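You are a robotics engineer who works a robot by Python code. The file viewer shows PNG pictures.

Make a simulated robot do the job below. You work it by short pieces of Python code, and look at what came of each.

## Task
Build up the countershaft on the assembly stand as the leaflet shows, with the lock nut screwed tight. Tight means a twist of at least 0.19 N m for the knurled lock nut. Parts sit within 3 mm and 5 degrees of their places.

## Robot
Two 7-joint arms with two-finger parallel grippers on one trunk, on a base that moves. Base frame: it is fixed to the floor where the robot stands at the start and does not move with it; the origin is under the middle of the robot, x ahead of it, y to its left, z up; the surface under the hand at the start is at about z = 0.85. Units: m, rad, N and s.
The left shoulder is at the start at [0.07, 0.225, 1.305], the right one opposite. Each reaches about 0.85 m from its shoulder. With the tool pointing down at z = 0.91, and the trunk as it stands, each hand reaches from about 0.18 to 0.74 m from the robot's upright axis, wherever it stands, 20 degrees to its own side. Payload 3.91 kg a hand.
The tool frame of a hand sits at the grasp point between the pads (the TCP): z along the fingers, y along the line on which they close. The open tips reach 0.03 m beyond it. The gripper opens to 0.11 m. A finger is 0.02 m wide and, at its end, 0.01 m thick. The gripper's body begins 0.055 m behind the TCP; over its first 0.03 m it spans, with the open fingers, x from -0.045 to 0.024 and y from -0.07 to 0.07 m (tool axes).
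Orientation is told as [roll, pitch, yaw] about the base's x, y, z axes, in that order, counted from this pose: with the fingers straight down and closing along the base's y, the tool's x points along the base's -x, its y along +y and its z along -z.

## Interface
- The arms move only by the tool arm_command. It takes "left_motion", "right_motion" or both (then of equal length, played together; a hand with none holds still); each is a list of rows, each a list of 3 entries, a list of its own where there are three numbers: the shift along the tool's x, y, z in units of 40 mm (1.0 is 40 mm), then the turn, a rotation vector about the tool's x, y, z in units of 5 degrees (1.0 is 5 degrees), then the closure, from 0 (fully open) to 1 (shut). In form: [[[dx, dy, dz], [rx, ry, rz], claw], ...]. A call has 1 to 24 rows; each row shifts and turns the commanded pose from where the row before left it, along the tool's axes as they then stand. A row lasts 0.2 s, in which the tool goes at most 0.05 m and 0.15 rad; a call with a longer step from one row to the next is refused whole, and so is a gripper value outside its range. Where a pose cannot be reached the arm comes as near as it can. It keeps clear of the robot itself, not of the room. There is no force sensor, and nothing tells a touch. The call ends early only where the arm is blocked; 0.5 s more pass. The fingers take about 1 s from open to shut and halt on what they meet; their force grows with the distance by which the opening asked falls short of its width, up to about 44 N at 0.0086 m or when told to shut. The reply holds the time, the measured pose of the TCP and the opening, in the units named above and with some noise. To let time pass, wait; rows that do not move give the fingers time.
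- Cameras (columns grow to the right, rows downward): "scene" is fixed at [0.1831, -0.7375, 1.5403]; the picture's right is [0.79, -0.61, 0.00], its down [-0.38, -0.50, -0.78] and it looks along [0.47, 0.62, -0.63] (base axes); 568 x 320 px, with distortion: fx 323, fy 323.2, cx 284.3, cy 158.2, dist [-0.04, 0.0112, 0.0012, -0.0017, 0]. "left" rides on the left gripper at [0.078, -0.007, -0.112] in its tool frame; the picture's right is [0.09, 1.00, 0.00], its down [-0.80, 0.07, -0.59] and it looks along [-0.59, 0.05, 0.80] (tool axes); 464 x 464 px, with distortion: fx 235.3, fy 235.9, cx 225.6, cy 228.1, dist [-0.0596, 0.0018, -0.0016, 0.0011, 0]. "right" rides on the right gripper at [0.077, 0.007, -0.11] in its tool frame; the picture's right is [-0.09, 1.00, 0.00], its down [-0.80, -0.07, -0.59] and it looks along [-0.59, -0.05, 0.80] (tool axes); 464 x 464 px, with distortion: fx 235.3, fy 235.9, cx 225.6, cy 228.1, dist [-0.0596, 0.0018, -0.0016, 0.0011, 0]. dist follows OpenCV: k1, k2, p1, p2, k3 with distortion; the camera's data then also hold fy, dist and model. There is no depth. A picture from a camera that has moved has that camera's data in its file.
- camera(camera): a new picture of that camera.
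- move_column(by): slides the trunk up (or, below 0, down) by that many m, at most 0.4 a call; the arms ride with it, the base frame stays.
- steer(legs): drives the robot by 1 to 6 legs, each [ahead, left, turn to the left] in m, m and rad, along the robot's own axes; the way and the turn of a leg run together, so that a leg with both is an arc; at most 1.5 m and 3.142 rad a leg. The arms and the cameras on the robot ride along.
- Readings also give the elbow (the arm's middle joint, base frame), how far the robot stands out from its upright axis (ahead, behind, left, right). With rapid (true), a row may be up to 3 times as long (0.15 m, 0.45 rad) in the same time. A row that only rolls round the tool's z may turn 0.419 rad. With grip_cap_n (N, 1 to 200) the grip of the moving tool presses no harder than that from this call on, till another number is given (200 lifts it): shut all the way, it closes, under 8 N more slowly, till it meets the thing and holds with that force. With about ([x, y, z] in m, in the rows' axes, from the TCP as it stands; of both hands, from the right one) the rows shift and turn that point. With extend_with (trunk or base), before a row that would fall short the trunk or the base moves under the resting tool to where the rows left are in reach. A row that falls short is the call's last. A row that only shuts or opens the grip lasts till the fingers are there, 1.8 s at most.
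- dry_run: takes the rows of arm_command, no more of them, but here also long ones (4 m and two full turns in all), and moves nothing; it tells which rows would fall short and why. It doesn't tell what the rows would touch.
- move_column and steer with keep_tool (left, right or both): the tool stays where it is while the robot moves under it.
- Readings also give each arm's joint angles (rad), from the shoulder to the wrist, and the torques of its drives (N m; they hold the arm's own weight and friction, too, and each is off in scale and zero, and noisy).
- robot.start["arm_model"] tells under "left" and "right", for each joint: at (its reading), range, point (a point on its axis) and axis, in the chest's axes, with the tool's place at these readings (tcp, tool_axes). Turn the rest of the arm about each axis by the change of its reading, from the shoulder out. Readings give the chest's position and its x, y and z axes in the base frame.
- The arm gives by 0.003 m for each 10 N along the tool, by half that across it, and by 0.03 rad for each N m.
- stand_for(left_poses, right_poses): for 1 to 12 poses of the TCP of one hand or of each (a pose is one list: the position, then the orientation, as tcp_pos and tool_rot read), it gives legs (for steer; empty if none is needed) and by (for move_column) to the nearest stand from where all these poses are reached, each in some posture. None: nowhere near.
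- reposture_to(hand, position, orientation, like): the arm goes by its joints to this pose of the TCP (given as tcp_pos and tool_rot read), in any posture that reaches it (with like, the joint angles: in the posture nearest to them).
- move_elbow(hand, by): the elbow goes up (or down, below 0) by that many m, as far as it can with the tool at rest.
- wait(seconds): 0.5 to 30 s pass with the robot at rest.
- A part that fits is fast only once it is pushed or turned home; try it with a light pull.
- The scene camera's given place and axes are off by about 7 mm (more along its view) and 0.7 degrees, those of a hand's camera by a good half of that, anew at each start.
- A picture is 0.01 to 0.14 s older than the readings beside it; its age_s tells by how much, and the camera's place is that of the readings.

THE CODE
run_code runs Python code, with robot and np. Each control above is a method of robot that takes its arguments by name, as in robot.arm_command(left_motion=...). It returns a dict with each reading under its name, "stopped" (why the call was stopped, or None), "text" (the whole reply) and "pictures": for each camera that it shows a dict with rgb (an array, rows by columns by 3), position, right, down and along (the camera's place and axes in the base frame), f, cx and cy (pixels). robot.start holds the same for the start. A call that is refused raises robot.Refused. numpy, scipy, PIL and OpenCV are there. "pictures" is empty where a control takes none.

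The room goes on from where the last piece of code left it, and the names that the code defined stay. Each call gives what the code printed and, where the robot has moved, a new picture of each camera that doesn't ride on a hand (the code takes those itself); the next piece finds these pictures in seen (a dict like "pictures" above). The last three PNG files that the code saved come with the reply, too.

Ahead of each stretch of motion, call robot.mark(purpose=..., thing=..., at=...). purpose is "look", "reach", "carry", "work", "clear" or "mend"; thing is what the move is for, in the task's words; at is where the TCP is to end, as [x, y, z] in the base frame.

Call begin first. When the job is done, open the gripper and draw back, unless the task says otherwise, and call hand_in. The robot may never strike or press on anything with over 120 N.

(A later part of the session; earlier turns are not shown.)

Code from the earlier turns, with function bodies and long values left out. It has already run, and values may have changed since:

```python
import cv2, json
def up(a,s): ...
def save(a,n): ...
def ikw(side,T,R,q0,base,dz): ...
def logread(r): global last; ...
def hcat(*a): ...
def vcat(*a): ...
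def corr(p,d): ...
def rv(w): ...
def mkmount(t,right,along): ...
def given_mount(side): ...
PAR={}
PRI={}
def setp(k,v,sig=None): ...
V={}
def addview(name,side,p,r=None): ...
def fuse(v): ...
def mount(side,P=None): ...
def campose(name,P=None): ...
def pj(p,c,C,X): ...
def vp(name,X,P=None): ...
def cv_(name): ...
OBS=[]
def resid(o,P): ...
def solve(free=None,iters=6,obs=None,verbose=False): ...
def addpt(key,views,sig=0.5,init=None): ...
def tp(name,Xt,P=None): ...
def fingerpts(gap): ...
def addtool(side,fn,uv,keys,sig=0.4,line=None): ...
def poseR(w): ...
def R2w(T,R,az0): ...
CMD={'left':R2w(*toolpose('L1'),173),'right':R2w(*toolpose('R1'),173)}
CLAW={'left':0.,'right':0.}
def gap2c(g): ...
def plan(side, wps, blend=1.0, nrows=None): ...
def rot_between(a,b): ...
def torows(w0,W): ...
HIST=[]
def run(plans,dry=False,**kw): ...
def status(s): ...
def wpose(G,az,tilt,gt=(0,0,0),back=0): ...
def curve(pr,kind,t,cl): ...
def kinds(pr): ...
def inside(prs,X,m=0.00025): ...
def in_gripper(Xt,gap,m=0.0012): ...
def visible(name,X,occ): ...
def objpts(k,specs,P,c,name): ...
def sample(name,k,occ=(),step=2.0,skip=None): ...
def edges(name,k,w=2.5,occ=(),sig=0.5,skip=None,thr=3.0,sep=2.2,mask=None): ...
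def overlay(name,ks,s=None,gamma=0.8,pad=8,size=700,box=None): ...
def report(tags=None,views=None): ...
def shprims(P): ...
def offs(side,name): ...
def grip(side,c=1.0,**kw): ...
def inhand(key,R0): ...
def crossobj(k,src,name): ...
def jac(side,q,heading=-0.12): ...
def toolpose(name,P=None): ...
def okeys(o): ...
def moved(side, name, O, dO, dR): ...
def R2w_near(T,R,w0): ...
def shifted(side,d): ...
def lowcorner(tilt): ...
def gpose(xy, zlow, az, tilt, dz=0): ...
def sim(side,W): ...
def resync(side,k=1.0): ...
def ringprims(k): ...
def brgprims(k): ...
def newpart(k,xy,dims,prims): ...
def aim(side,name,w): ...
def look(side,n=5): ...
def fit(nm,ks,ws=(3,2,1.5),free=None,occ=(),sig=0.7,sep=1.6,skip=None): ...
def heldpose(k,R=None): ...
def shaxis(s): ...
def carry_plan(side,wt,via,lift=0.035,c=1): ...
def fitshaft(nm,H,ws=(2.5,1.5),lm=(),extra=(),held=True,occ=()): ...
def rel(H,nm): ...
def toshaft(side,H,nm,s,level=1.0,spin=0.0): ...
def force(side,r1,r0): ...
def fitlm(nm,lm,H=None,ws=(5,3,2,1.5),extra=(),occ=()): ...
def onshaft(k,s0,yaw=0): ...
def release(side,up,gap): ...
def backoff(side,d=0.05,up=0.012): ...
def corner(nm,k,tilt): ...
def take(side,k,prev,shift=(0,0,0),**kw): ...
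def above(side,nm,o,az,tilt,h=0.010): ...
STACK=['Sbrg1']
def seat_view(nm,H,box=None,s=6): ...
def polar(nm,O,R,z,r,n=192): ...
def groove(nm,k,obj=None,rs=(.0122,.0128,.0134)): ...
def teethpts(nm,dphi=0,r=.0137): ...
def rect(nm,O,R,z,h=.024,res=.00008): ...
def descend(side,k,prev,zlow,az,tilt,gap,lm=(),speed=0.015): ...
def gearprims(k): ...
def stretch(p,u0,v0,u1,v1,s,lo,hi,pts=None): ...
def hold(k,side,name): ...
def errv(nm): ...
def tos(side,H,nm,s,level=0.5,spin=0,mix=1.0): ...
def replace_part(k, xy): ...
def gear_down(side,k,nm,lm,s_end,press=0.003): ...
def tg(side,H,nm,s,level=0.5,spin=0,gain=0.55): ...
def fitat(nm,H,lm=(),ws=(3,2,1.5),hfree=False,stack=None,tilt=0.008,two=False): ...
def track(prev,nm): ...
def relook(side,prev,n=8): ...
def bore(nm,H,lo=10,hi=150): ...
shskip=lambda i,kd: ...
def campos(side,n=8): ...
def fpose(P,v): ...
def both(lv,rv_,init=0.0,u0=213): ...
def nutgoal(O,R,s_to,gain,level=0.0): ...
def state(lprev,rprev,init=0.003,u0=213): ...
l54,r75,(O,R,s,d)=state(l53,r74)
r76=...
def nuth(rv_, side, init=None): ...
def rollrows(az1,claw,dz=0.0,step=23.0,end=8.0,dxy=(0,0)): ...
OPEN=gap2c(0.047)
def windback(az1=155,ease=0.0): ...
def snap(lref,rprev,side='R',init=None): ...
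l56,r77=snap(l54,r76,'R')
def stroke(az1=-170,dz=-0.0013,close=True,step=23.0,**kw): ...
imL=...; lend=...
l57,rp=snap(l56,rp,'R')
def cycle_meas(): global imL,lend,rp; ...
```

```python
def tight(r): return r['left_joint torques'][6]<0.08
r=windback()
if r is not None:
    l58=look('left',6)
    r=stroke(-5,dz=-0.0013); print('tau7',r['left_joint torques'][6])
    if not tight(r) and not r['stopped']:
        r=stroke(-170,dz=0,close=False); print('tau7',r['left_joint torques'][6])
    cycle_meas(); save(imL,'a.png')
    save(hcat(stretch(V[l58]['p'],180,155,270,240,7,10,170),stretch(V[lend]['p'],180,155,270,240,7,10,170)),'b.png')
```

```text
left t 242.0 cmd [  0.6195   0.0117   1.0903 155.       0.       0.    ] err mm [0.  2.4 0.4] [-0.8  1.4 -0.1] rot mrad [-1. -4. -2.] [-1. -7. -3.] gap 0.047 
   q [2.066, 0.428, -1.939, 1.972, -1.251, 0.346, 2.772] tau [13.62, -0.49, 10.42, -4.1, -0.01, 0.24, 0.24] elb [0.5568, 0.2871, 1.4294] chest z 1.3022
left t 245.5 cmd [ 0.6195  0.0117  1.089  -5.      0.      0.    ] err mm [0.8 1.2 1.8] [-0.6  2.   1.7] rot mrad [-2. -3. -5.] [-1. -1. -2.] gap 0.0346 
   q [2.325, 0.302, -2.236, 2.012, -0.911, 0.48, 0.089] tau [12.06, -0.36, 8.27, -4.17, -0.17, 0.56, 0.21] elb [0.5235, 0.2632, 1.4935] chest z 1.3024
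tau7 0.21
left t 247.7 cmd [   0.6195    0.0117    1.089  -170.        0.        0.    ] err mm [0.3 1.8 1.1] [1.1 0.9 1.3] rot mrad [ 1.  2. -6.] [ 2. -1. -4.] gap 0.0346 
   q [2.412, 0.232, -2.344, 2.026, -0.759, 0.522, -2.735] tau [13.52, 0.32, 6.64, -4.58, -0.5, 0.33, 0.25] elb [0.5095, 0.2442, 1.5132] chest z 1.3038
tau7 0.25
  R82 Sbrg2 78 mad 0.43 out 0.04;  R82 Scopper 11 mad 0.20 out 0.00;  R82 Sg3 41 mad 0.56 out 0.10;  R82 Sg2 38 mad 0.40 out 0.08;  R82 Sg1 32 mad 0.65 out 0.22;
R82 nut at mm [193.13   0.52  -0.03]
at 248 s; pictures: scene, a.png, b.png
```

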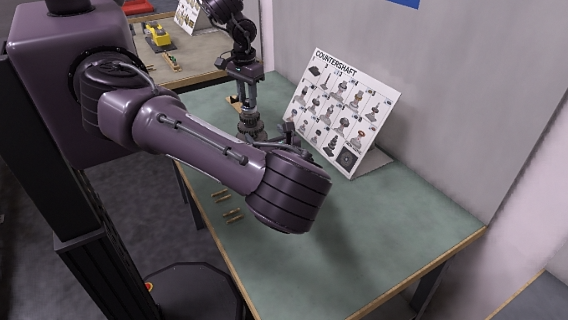

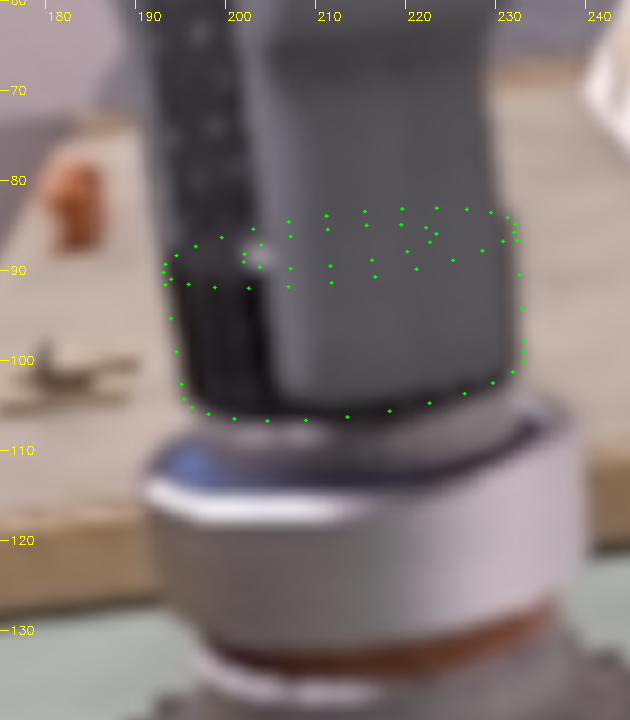

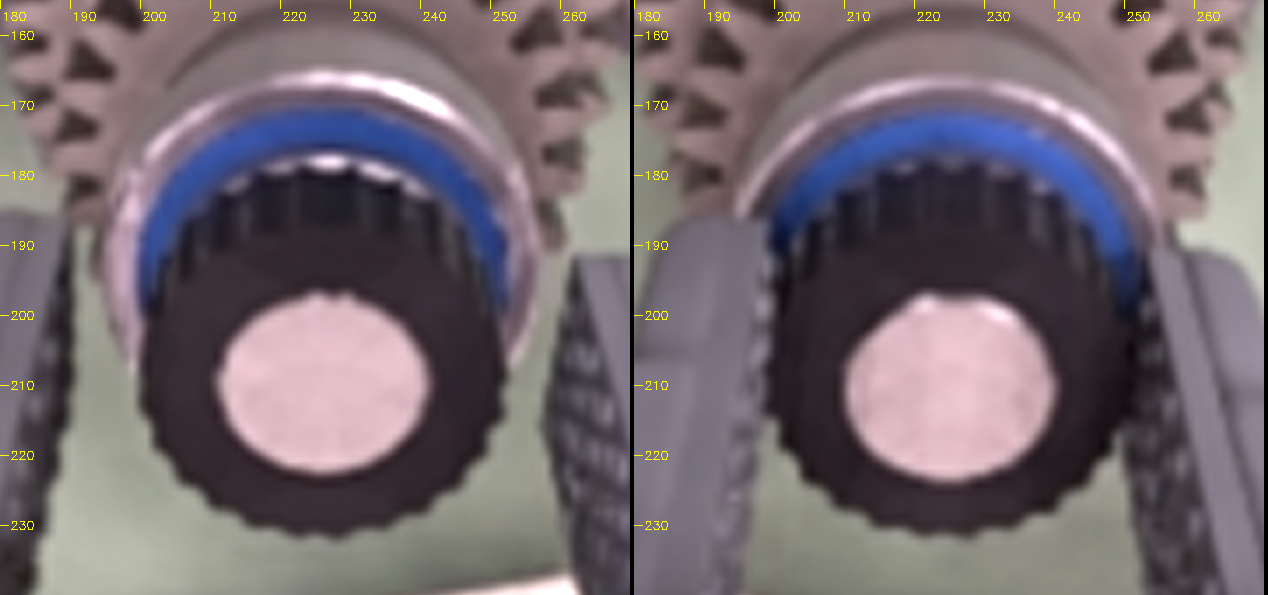

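```python
def windback(az1=155,dxy=(0,0),dz=0.0):
    W=rollrows(az1,OPEN,dz=dz,dxy=dxy); W=np.vstack([np.r_[CMD['left'],OPEN],W]); t=robot.dry_run(left_motion=torows(CMD['left'],W))['text']
    if 'every row' not in t: print(t); return None
    return run({'left':W})
r=windback(dxy=(0.0007,-0.0003))
if r is not None:
    l59=look('left',6); first=True
    for a in (47,-61,-170):
        r=stroke(a,dz=-0.0008 if first else 0,close=first); first=False; print('tau7',r['left_joint torques'][6])
        if tight(r) or r['stopped']: break
    cycle_meas(); save(imL,'a.png')
    save(hcat(stretch(V[l59]['p'],180,155,270,240,7,10,170),stretch(V[lend]['p'],180,155,270,240,7,10,170)),'b.png')
```

```text
left t 251.9 cmd [  0.6202   0.0114   1.089  155.       0.       0.    ] err mm [3.3 2.  0.7] [ 1.3  1.2 -0.2] rot mrad [-1.  5. -3.] [ 0.  2. -1.] gap 0.0467 
   q [2.075, 0.421, -1.963, 1.963, -1.232, 0.358, 2.766] tau [13.7, -0.21, 10.39, -4.04, -0.06, 0.24, 0.27] elb [0.5571, 0.2885, 1.4325] chest z 1.3027
left t 254.9 cmd [ 0.6202  0.0114  1.0882 47.      0.      0.    ] err mm [3.1 2.1 1.4] [0.1 1.  1.2] rot mrad [-1. -4. -3.] [-4. -2. -3.] gap 0.0347 
   q [2.25, 0.344, -2.161, 1.998, -1.009, 0.44, 0.958] tau [12.71, -1.08, 8.68, -3.6, 0.14, 0.48, 0.22] elb [0.5363, 0.272, 1.4756] chest z 1.3044
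tau7 0.22
left t 256.6 cmd [  0.6202   0.0114   1.0882 -61.       0.       0.    ] err mm [2.  3.3 0.3] [0.1 2.5 0.9] rot mrad [-4. -6.  2.] [-1. -5.  3.] gap 0.0352 
   q [2.351, 0.281, -2.267, 2.018, -0.866, 0.487, -0.862] tau [12.87, -0.02, 9.6, -4.4, 0.6, 0.36, 0.15] elb [0.521, 0.2547, 1.4984] chest z 1.301
tau7 0.15
left t 258.3 cmd [   0.6202    0.0114    1.0882 -170.        0.        0.    ] err mm [1.5 2.5 1. ] [2.2 2.1 0.8] rot mrad [-1.  1. -1.] [0. 2. 2.] gap 0.0347 
   q [2.375, 0.257, -2.304, 2.012, -0.819, 0.51, -2.756] tau [13.73, 0.65, 8.0, -4.64, -0.1, 0.34, 0.11] elb [0.5149, 0.2505, 1.5057] chest z 1.3044
tau7 0.11
  R83 Sbrg2 76 mad 0.52 out 0.13;  R83 Scopper 11 mad 0.21 out 0.00;  R83 Sg3 42 mad 0.54 out 0.17;  R83 Sg2 40 mad 0.49 out 0.15;  R83 Sg1 32 mad 0.73 out 0.19;
R83 nut at mm [192.25   0.53  -0.03]
at 258 s; pictures: scene, a.png, b.png
```

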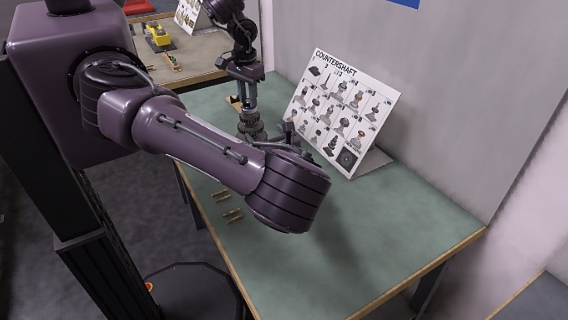

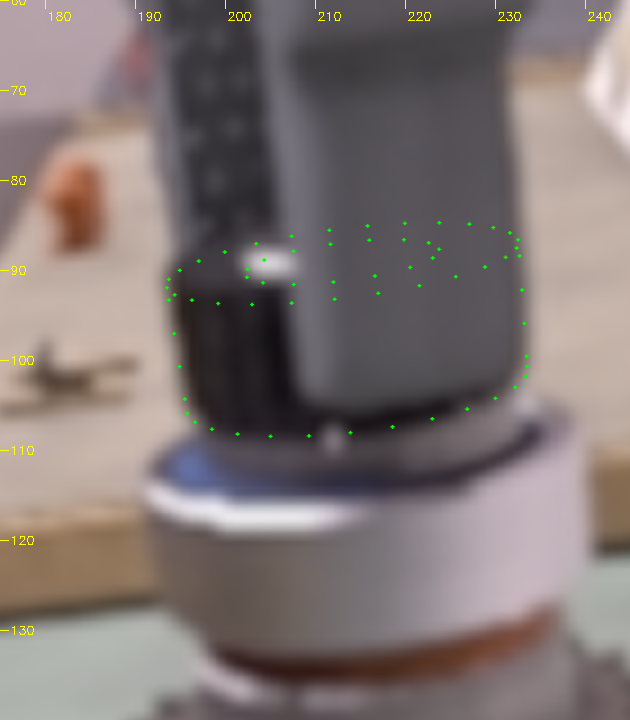

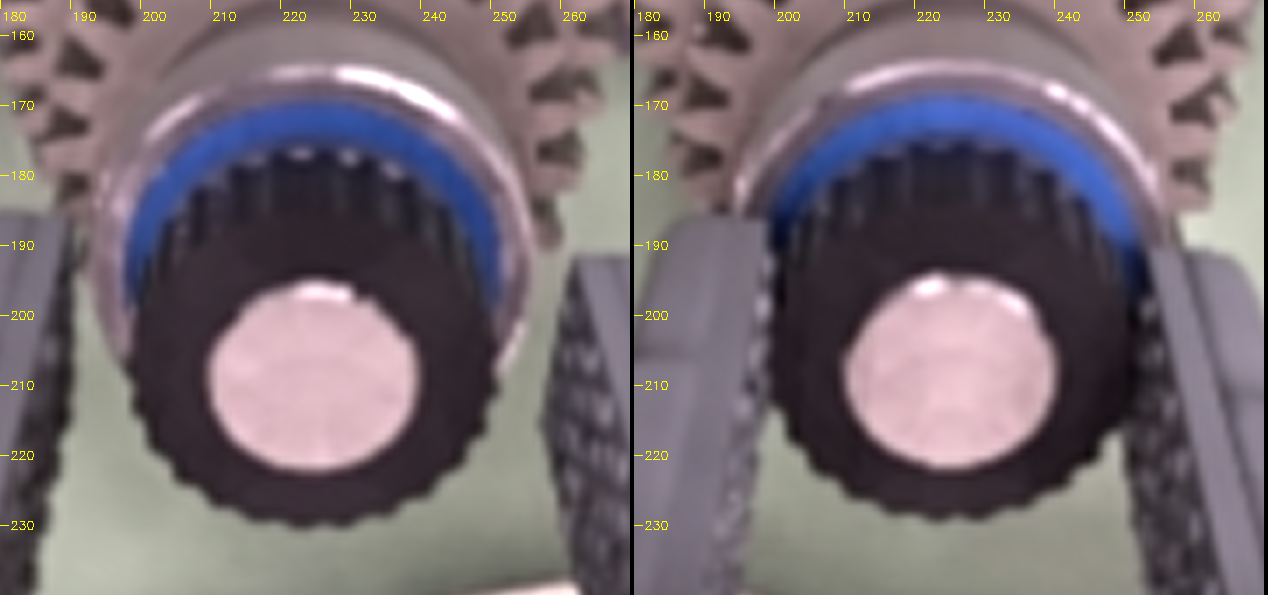

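```python
def knurl(nm,n=None,show=False):
    # the knurl's phase against the hand (degrees), from the nut's far top edge
    sv=PAR['h_nut'].copy(); sp=PRI['h_nut']; PRI['h_nut']=(sv.copy(),np.array([.002,.002,.0002,1e-4,1e-4,1e-4]))
    for w_ in (4,2.5,1.5):
        edges(nm,'Hnut',w_,sig=0.7,sep=1.0,skip=lambda i,kd:kd!='cot',mask=lambda uv:uv[:,1]>214)
        solve(free=['h_nut'],iters=3,obs=[o for o in OBS if o['view']==nm and o['tag']=='Hnut'])
    o=PAR['h_nut'][:3].copy(); PAR['h_nut'][:]=sv; PRI['h_nut']=sp; OBS[:]=[x for x in OBS if not(x['view']==nm and x['tag']=='Hnut')]
    T,R=toolpose(nm); th=np.radians(np.arange(-55,55.1,0.5)); rr=np.linspace(0.0155,0.0195,21)
    X=np.stack([o[0]-rr[:,None]*np.cos(th),o[1]+rr[:,None]*np.sin(th),np.full((len(rr),len(th)),o[2]-PAR['d_nut'][2])],-1).reshape(-1,3)
    uv=vp(nm,T+X@R.T).reshape(len(rr),len(th),2).astype(np.float32)
    g=cv2.remap(V[nm]['img'].mean(2).astype(np.float32),uv[...,0],uv[...,1],cv2.INTER_CUBIC); p=g.mean(0); p=p-np.polyval(np.polyfit(th,p,4),th); wdw=np.hanning(len(th))**.5
    A={k:(p*wdw*np.exp(-1j*k*th)).sum()/wdw.sum() for k in range(14,41)}
    k=n or max(A,key=lambda k:abs(A[k])); ph=-np.degrees(np.angle(A[k]))/k
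    print(nm,'az',V[nm]['cmd'][3],'centre',np.round(o*1e3,1),'n',k,'amp %.1f'%abs(A[k]),'phase %.1f of %.1f'%(ph%(360/k),360/k)); return ph
for nm in [n for n in V if n[0]=='L'][-12:]: knurl(nm)
```

```text
L53 az 155.0 centre [ 0.8 -0.1 31.3] n 24 amp 2.8 phase 7.6 of 15.0
L54 az 155.0 centre [ 0.9 -0.1 31.3] n 24 amp 2.8 phase 7.9 of 15.0
L55 az -165.0 centre [ 0.9 -0.1 31.3] n 24 amp 2.5 phase 8.1 of 15.0
L56 az 155.00000000000006 centre [ 0.6  0.1 31.3] n 25 amp 2.6 phase 3.0 of 14.4
L57 az -170.0 centre [ 0.2 -0.2 31.3] n 25 amp 2.6 phase 2.2 of 14.4
L58 az -170.0 centre [-0.1 -0.3 31.3] n 25 amp 2.3 phase 7.1 of 14.4
L59 az 155.00000000000006 centre [ 0.4  0.7 31.3] n 25 amp 2.7 phase 12.6 of 14.4
L60 az -170.0 centre [ 0.4 -0.3 31.3] n 25 amp 2.7 phase 13.0 of 14.4
L61 az 155.00000000000006 centre [-1.   0.6 31.3] n 25 amp 2.6 phase 3.2 of 14.4
L62 az -169.99999999999997 centre [-1.1 -0.2 31.3] n 24 amp 2.8 phase 3.6 of 15.0
L63 az 155.00000000000009 centre [-0.  -0.5 31.3] n 25 amp 2.7 phase 7.8 of 14.4
L64 az -170.0 centre [ 1.  -0.2 31.3] n 25 amp 2.8 phase 7.5 of 14.4
at 258 s; pictures: none, as the robot has not moved
```

```python
r=windback()
TL=[]
if r is not None:
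    l60=look('left',6); knurl(l60,24); t0=r['left_joint torques'][6]; first=True
    for a in (110,65,20,-40):
        r=stroke(a,dz=0,close=first,step=15,**(dict(grip_cap_n=30) if first else {})); first=False
        l=look('left',6); ph=knurl(l,24); TL.append((a,r['left_joint torques'][6],ph)); print('tau7',r['left_joint torques'][6])
        if r['left_joint torques'][6]<-0.08 or r['stopped'] or abs((ph-knurl(l60,24)+7.5)%15-7.5)>2.5: break
    cycle_meas(); save(imL,'a.png')
    save(hcat(stretch(V[l60]['p'],180,155,270,240,7,10,170),stretch(V[lend]['p'],180,155,270,240,7,10,170)),'b.png')
```

```text
left t 262.5 cmd [  0.6202   0.0114   1.0882 155.       0.       0.    ] err mm [2.1 2.2 1.5] [0.4 1.1 1.7] rot mrad [ 3. -0. -1.] [ 3. -1.  2.] gap 0.0466 
   q [2.039, 0.426, -1.923, 1.957, -1.276, 0.335, 2.759] tau [13.98, -0.38, 10.68, -3.87, -0.13, 0.2, 0.23] elb [0.5596, 0.2912, 1.4239] chest z 1.3039
L65 az 155.00000000000006 centre [ 0.7 -0.6 31.3] n 24 amp 2.8 phase 13.0 of 15.0
left t 265.3 cmd [  0.6202   0.0114   1.0882 110.       0.       0.    ] err mm [2.4 2.7 1.2] [1.3 1.1 1.1] rot mrad [0. 0. 7.] [-3.  0.  6.] gap 0.0346 
   q [2.108, 0.407, -2.004, 1.969, -1.19, 0.37, 2.0] tau [13.61, -1.36, 10.36, -4.12, 0.3, 0.2, 0.02] elb [0.5545, 0.2875, 1.4411] chest z 1.3044
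L66 az 110.0 centre [ 0.2 -0.2 31.3] n 24 amp 3.1 phase 6.3 of 15.0
tau7 0.02
L65 az 155.00000000000006 centre [ 0.7 -0.6 31.3] n 24 amp 2.8 phase 13.0 of 15.0
  R84 Sbrg2 77 mad 0.58 out 0.14;  R84 Scopper 11 mad 0.17 out 0.00;  R84 Sg3 44 mad 0.41 out 0.02;  R84 Sg2 38 mad 0.36 out 0.05;  R84 Sg1 33 mad 0.47 out 0.09;
R84 nut at mm [192.21   0.53  -0.02]
at 265 s; pictures: scene, a.png, b.png
```

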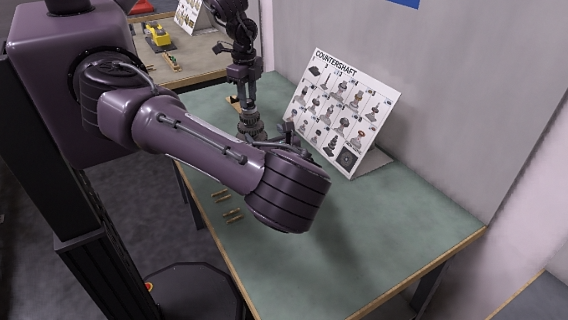

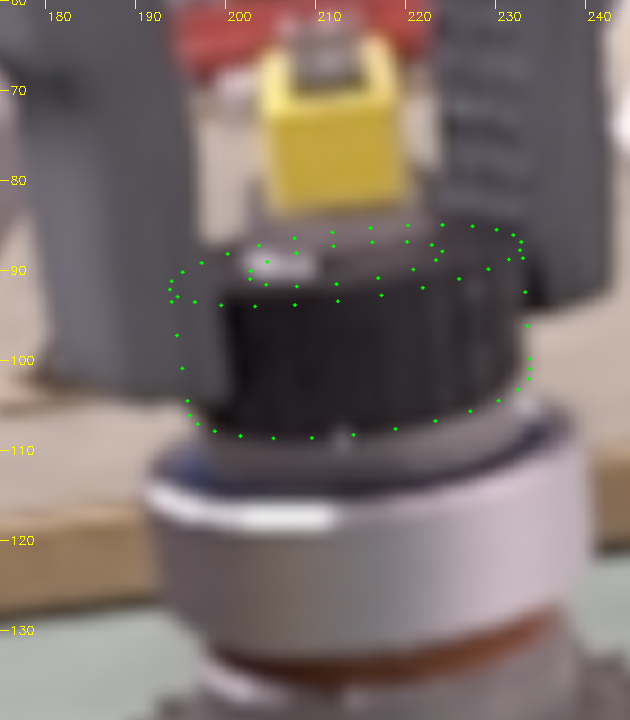

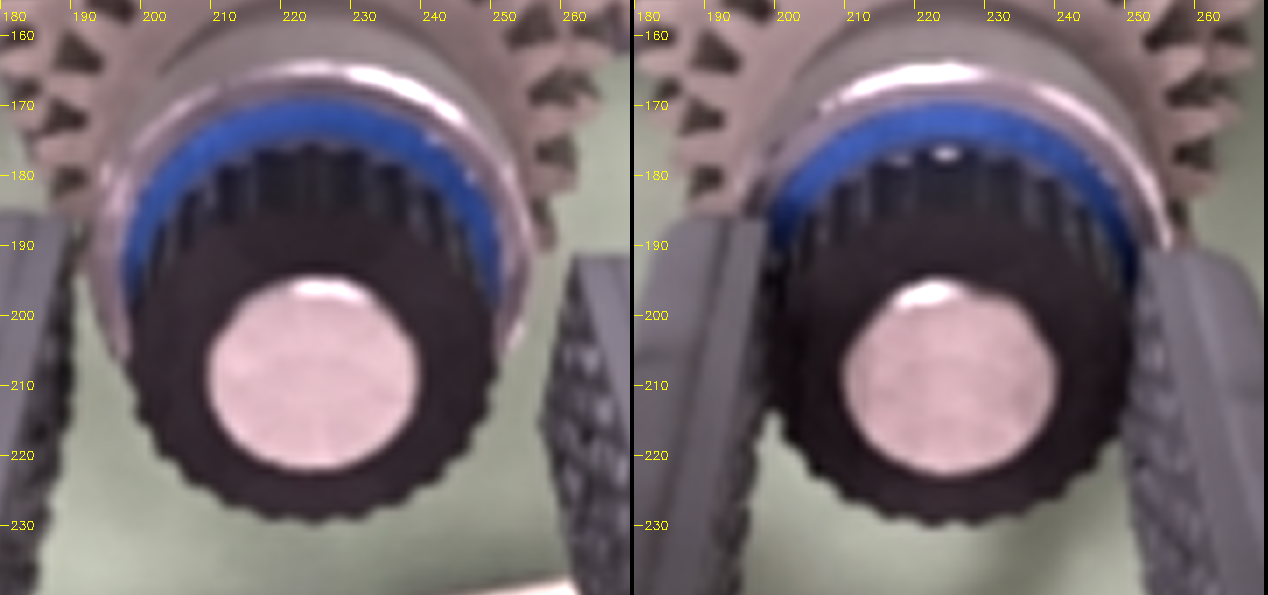

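```python
lprev=lend; knurl(lprev,24)
r=stroke(80,dz=0,close=True,step=8,grip_cap_n=200); print('tau7',r['left_joint torques'][6])
l=look('left',8); knurl(l,24)
cycle_meas(); save(imL,'a.png')
save(hcat(stretch(V[lprev]['p'],180,155,270,240,7,10,170),stretch(V[lend]['p'],180,155,270,240,7,10,170)),'b.png')
print([ (h['time_s'],h['left_joint torques'][6]) for h in HIST[-24:]])
```

```text
L67 az 110.0 centre [ 0.2 -0.2 31.3] n 24 amp 3.1 phase 6.3 of 15.0
left t 266.7 cmd [ 0.6202  0.0114  1.0882 80.      0.      0.    ] err mm [1.6 1.  0.3] [ 1.9 -0.  -0.1] rot mrad [ 4. -3. 16.] [ 1. -1. 17.] gap 0.0347 
   q [2.157, 0.386, -2.053, 1.979, -1.138, 0.396, 1.51] tau [13.9, -1.03, 10.46, -2.74, 0.5, 0.67, -0.32] elb [0.5492, 0.2831, 1.452] chest z 1.3029
tau7 -0.32
L68 az 80.0 centre [ 1.4 -0.2 31.3] n 24 amp 2.4 phase 5.0 of 15.0
  R85 Sbrg2 77 mad 0.57 out 0.13;  R85 Scopper 11 mad 0.19 out 0.00;  R85 Sg3 43 mad 0.46 out 0.02;  R85 Sg2 40 mad 0.34 out 0.00;  R85 Sg1 33 mad 0.60 out 0.21;
R85 nut at mm [192.83   0.3   -0.01]
[(193.8, 0.25), (197.5, 0.29), (198.9, 0.26), (203.7, 0.24), (204.6, 0.34), (206.1, 0.29), (207.2, 0.24), (211.7, 0.24), (215.9, 0.28), (220.1, 0.21), (224.3, 0.27), (228.7, 0.25), (232.9, 0.27), (237.5, 0.21), (242.0, 0.24), (245.5, 0.21), (247.7, 0.25), (251.9, 0.27), (254.9, 0.22), (256.6, 0.15), (258.3, 0.11), (262.5, 0.23), (265.3, 0.02), (266.7, -0.32)]
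at 267 s; pictures: scene, a.png, b.png
```

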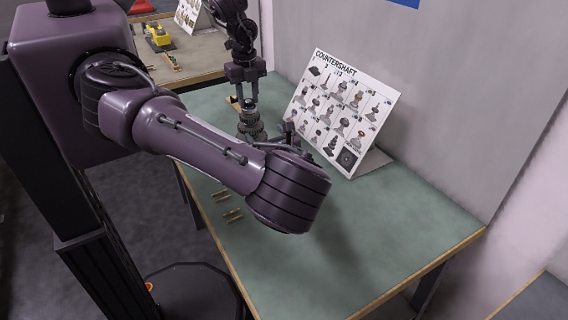

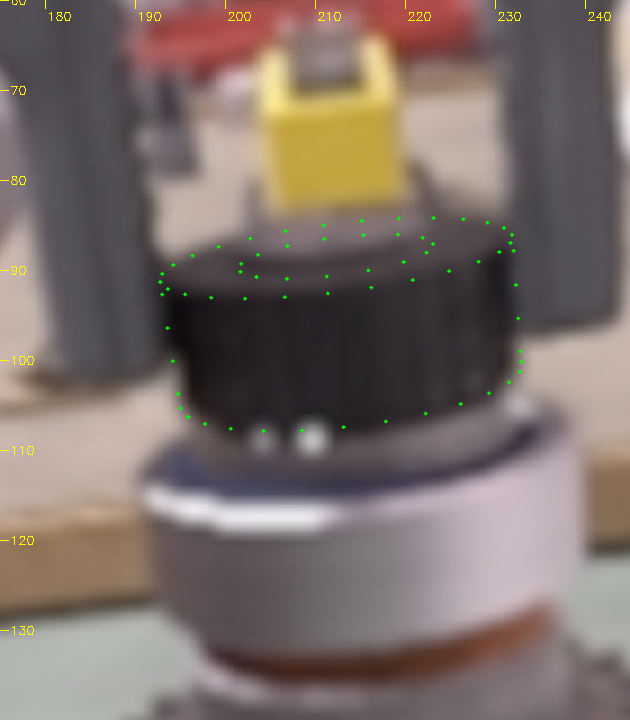

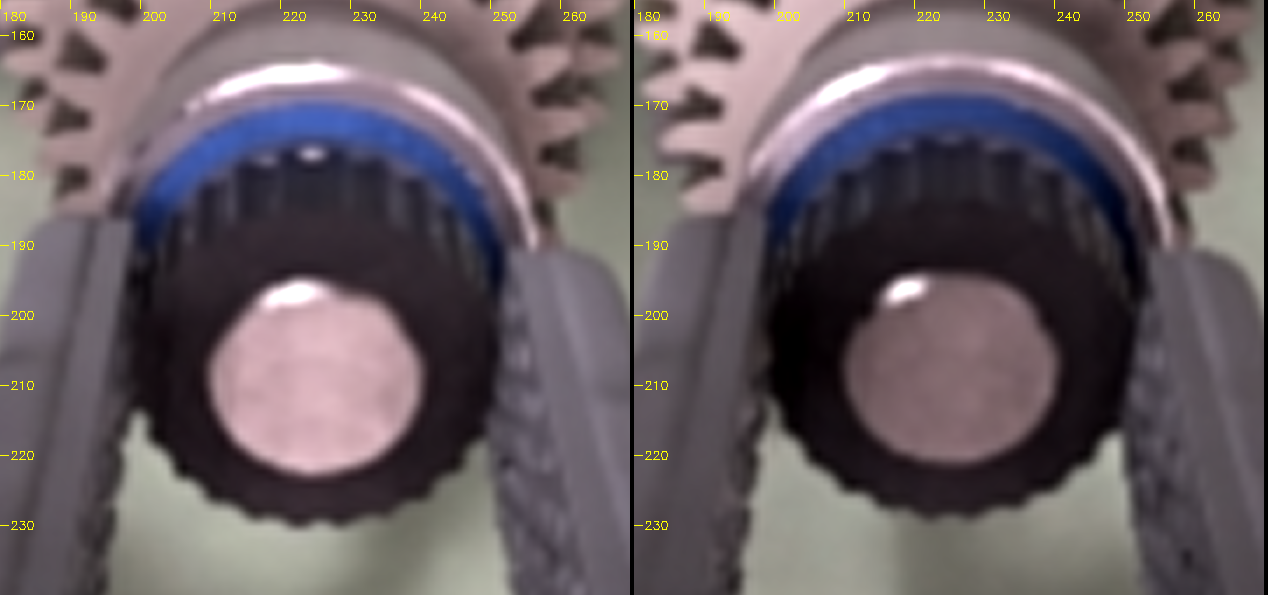

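```python
g=gap2c(0.06)
wl=np.r_[0.585,0.15,1.16,80,0,0]
W0=np.r_[CMD['left'],g][None]
svc=CLAW['left']; CLAW['left']=g
WL=plan('left',[(shifted('left',[0,0.002,0.045]),g,0.02),(wl,gap2c(0.08),0.03)],blend=[1.0]); CLAW['left']=svc
wr=backoff('right',0.05,0.0); WR=plan('right',[(wr,None,0.02)],nrows=len(WL))
WL=np.vstack([W0,WL]); WR=np.vstack([np.r_[CMD['right'],CLAW['right']][None],WR])
t=run({'left':WL,'right':WR},dry=True); print(t); print(np.round(WL[:,:3],3))
if 'every row' in t:
    robot.mark(purpose='clear',thing='knurled lock nut',at=[float(x) for x in wl[:3]])
    run({'left':W0})
    lo=look('left',8); knurl(lo,24); ro=look('right',12)
    run({'left':WL[1:],'right':WR[1:]})
    rf=look('right',14); lf=look('left',10)
    save(hcat(up(V[ro]['img'][65:260,165:285],5),up(V[rf]['img'][55:230,165:275],5)),'a.png'); save(up(V[lf]['img'],2),'b.png'); save(up(V[rf]['img'],2),'c.png')
```

```text
every row is in reach
[[0.62  0.011 1.088]
 [0.62  0.012 1.098]
 [0.62  0.013 1.117]
 [0.617 0.027 1.134]
 [0.61  0.054 1.141]
 [0.603 0.081 1.147]
 [0.596 0.109 1.152]
 [0.589 0.136 1.157]
 [0.585 0.15  1.16 ]]
left t 267.6 cmd [ 0.6202  0.0114  1.0882 80.      0.      0.    ] err mm [1.5 1.8 1.3] [1.6 1.  1.6] rot mrad [ 3. -2. -4.] [ 2. -0. -3.] gap 0.0594 
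   q [2.157, 0.384, -2.056, 1.977, -1.134, 0.398, 1.491] tau [14.4, -0.75, 9.8, -4.31, -0.12, 0.2, 0.23] elb [0.5492, 0.2806, 1.4561] chest z 1.3034
L70 az 80.0 centre [ 0.9  0.5 31.3] n 24 amp 2.6 phase 6.6 of 15.0
left t 270.8 cmd [ 0.585  0.15   1.16  80.     0.     0.   ] err mm [2.3 2.8 0.1] [ 0.5  0.5 -0.5] rot mrad [-2. -5. -8.] [-4. -5. -6.] gap 0.0796 
   q [2.52, 0.866, -2.178, 2.292, -1.312, 0.531, 1.253] tau [10.2, -5.23, 9.22, -5.05, -0.25, 0.28, 0.24] elb [0.4519, 0.416, 1.4661] chest z 1.3046
right t 270.8 cmd [  0.5906  -0.1587   1.015  440.      85.       0.    ] err mm [ 2.7 -0.3  3.1] [ 2.  -4.  -0.6] rot mrad [ 7.  0. -6.] [ 5. -1. -7.] gap 0.0903 
   q [1.3, 1.168, -2.117, 1.857, 0.274, 0.815, -2.129] tau [11.82, 1.97, 6.6, 2.92, 1.44, 0.49, -0.01] elb [0.3331, -0.5145, 1.2615] chest z 1.3046
at 271 s; pictures: scene, a.png, b.png, c.png
```

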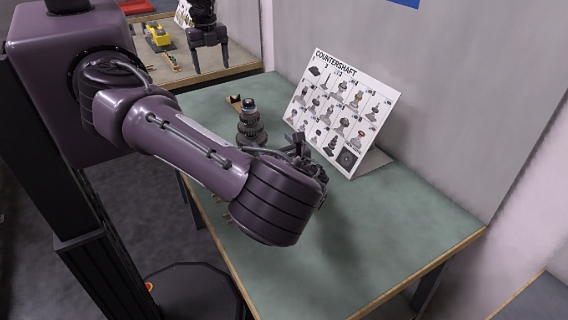

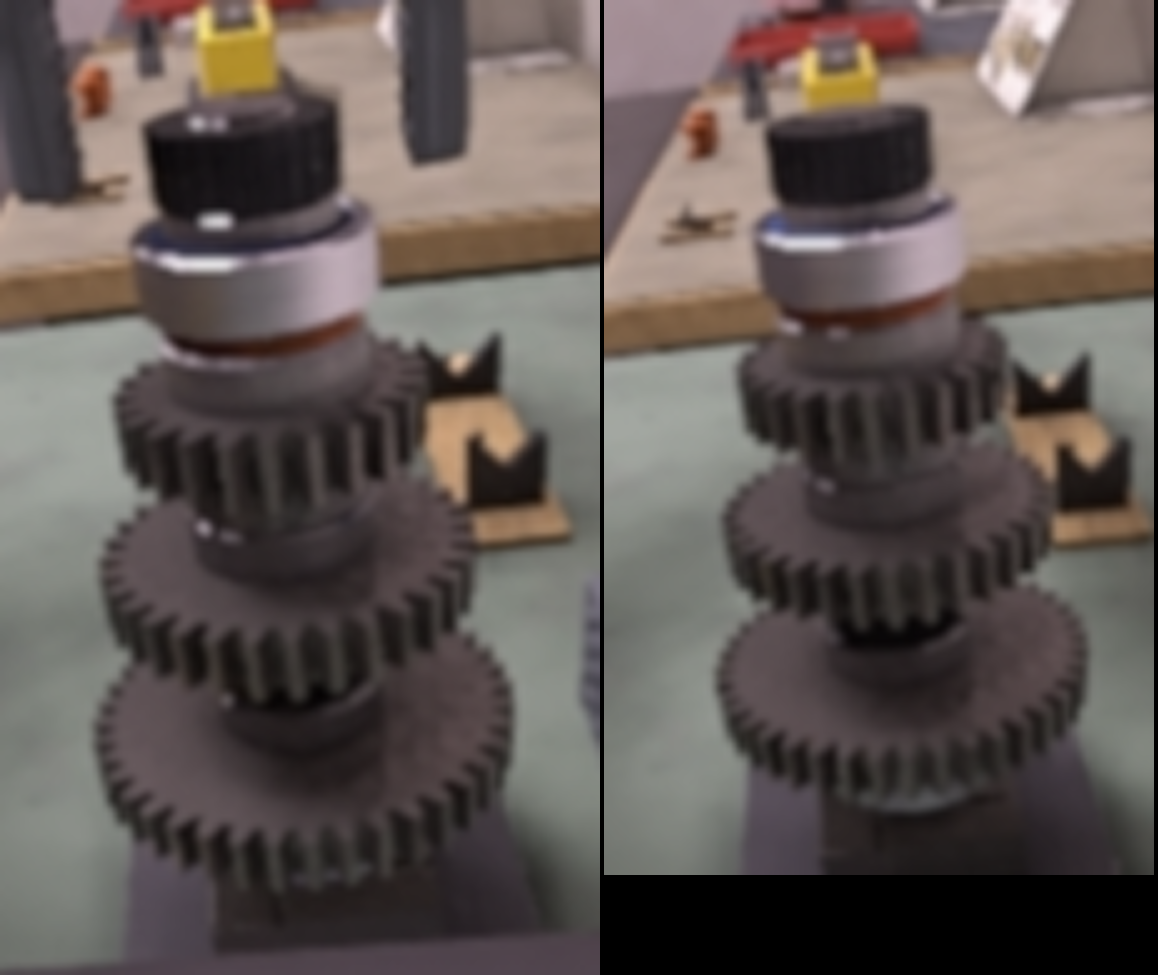

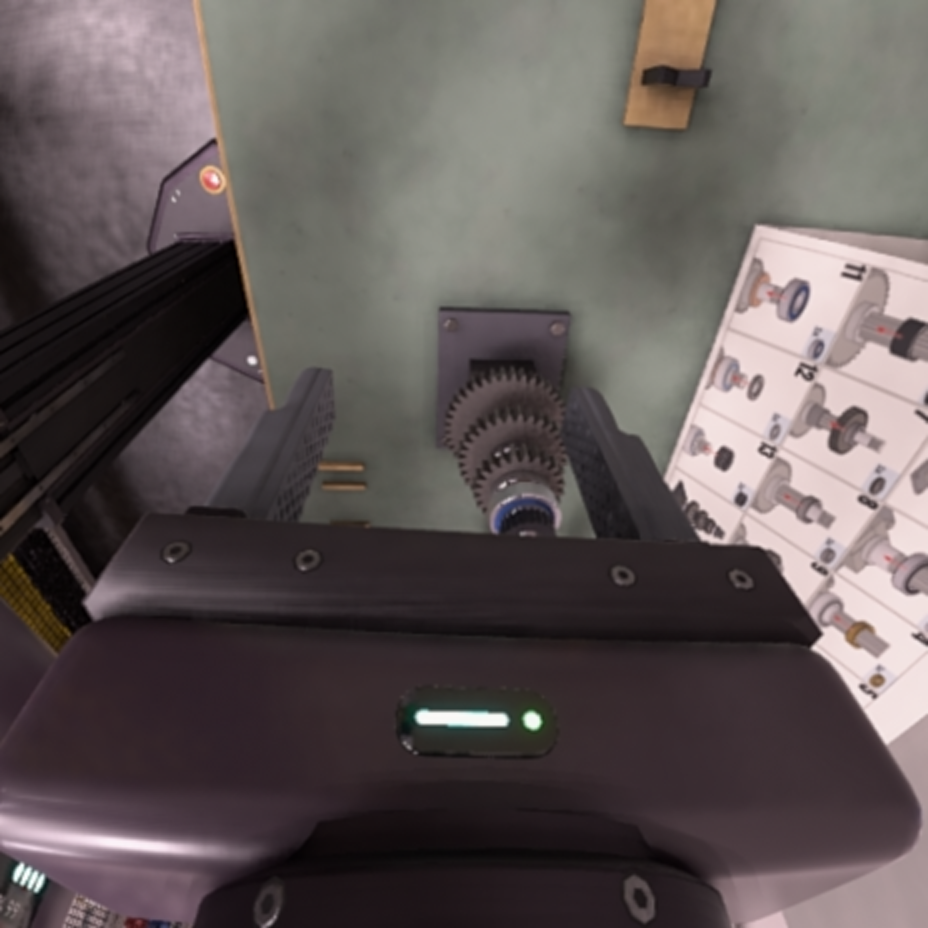

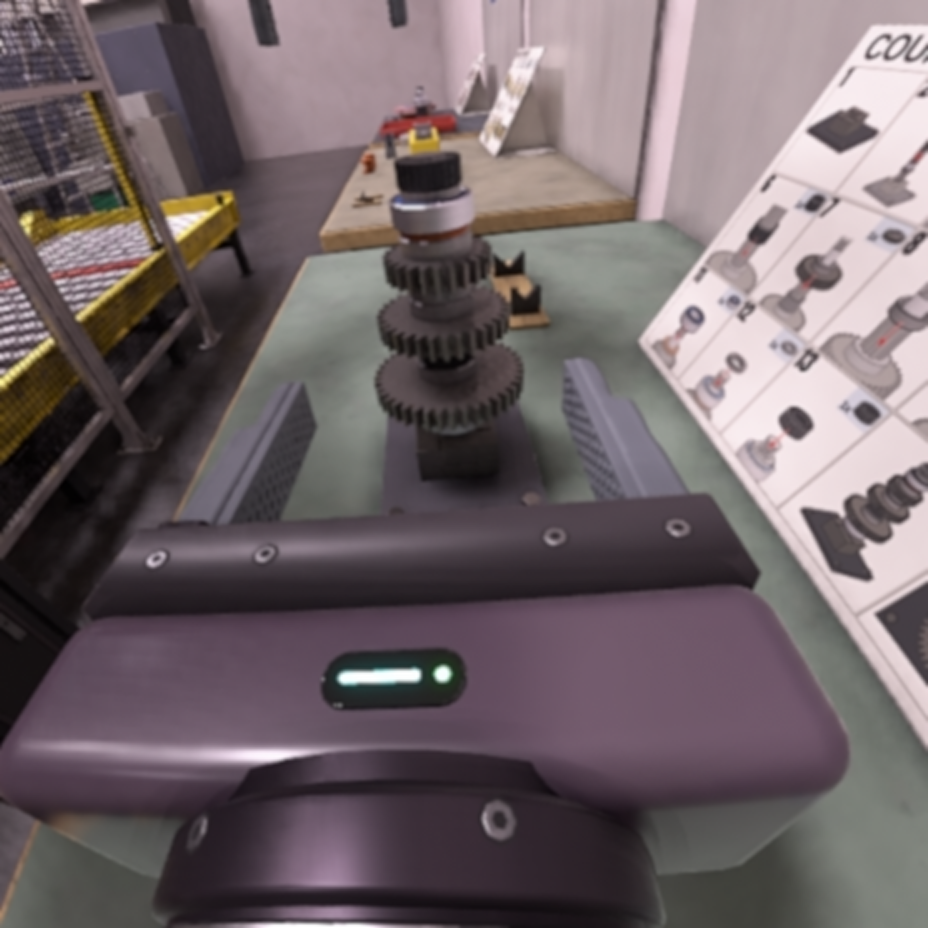

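Request:
hand_in()

```text
Handed in.
```

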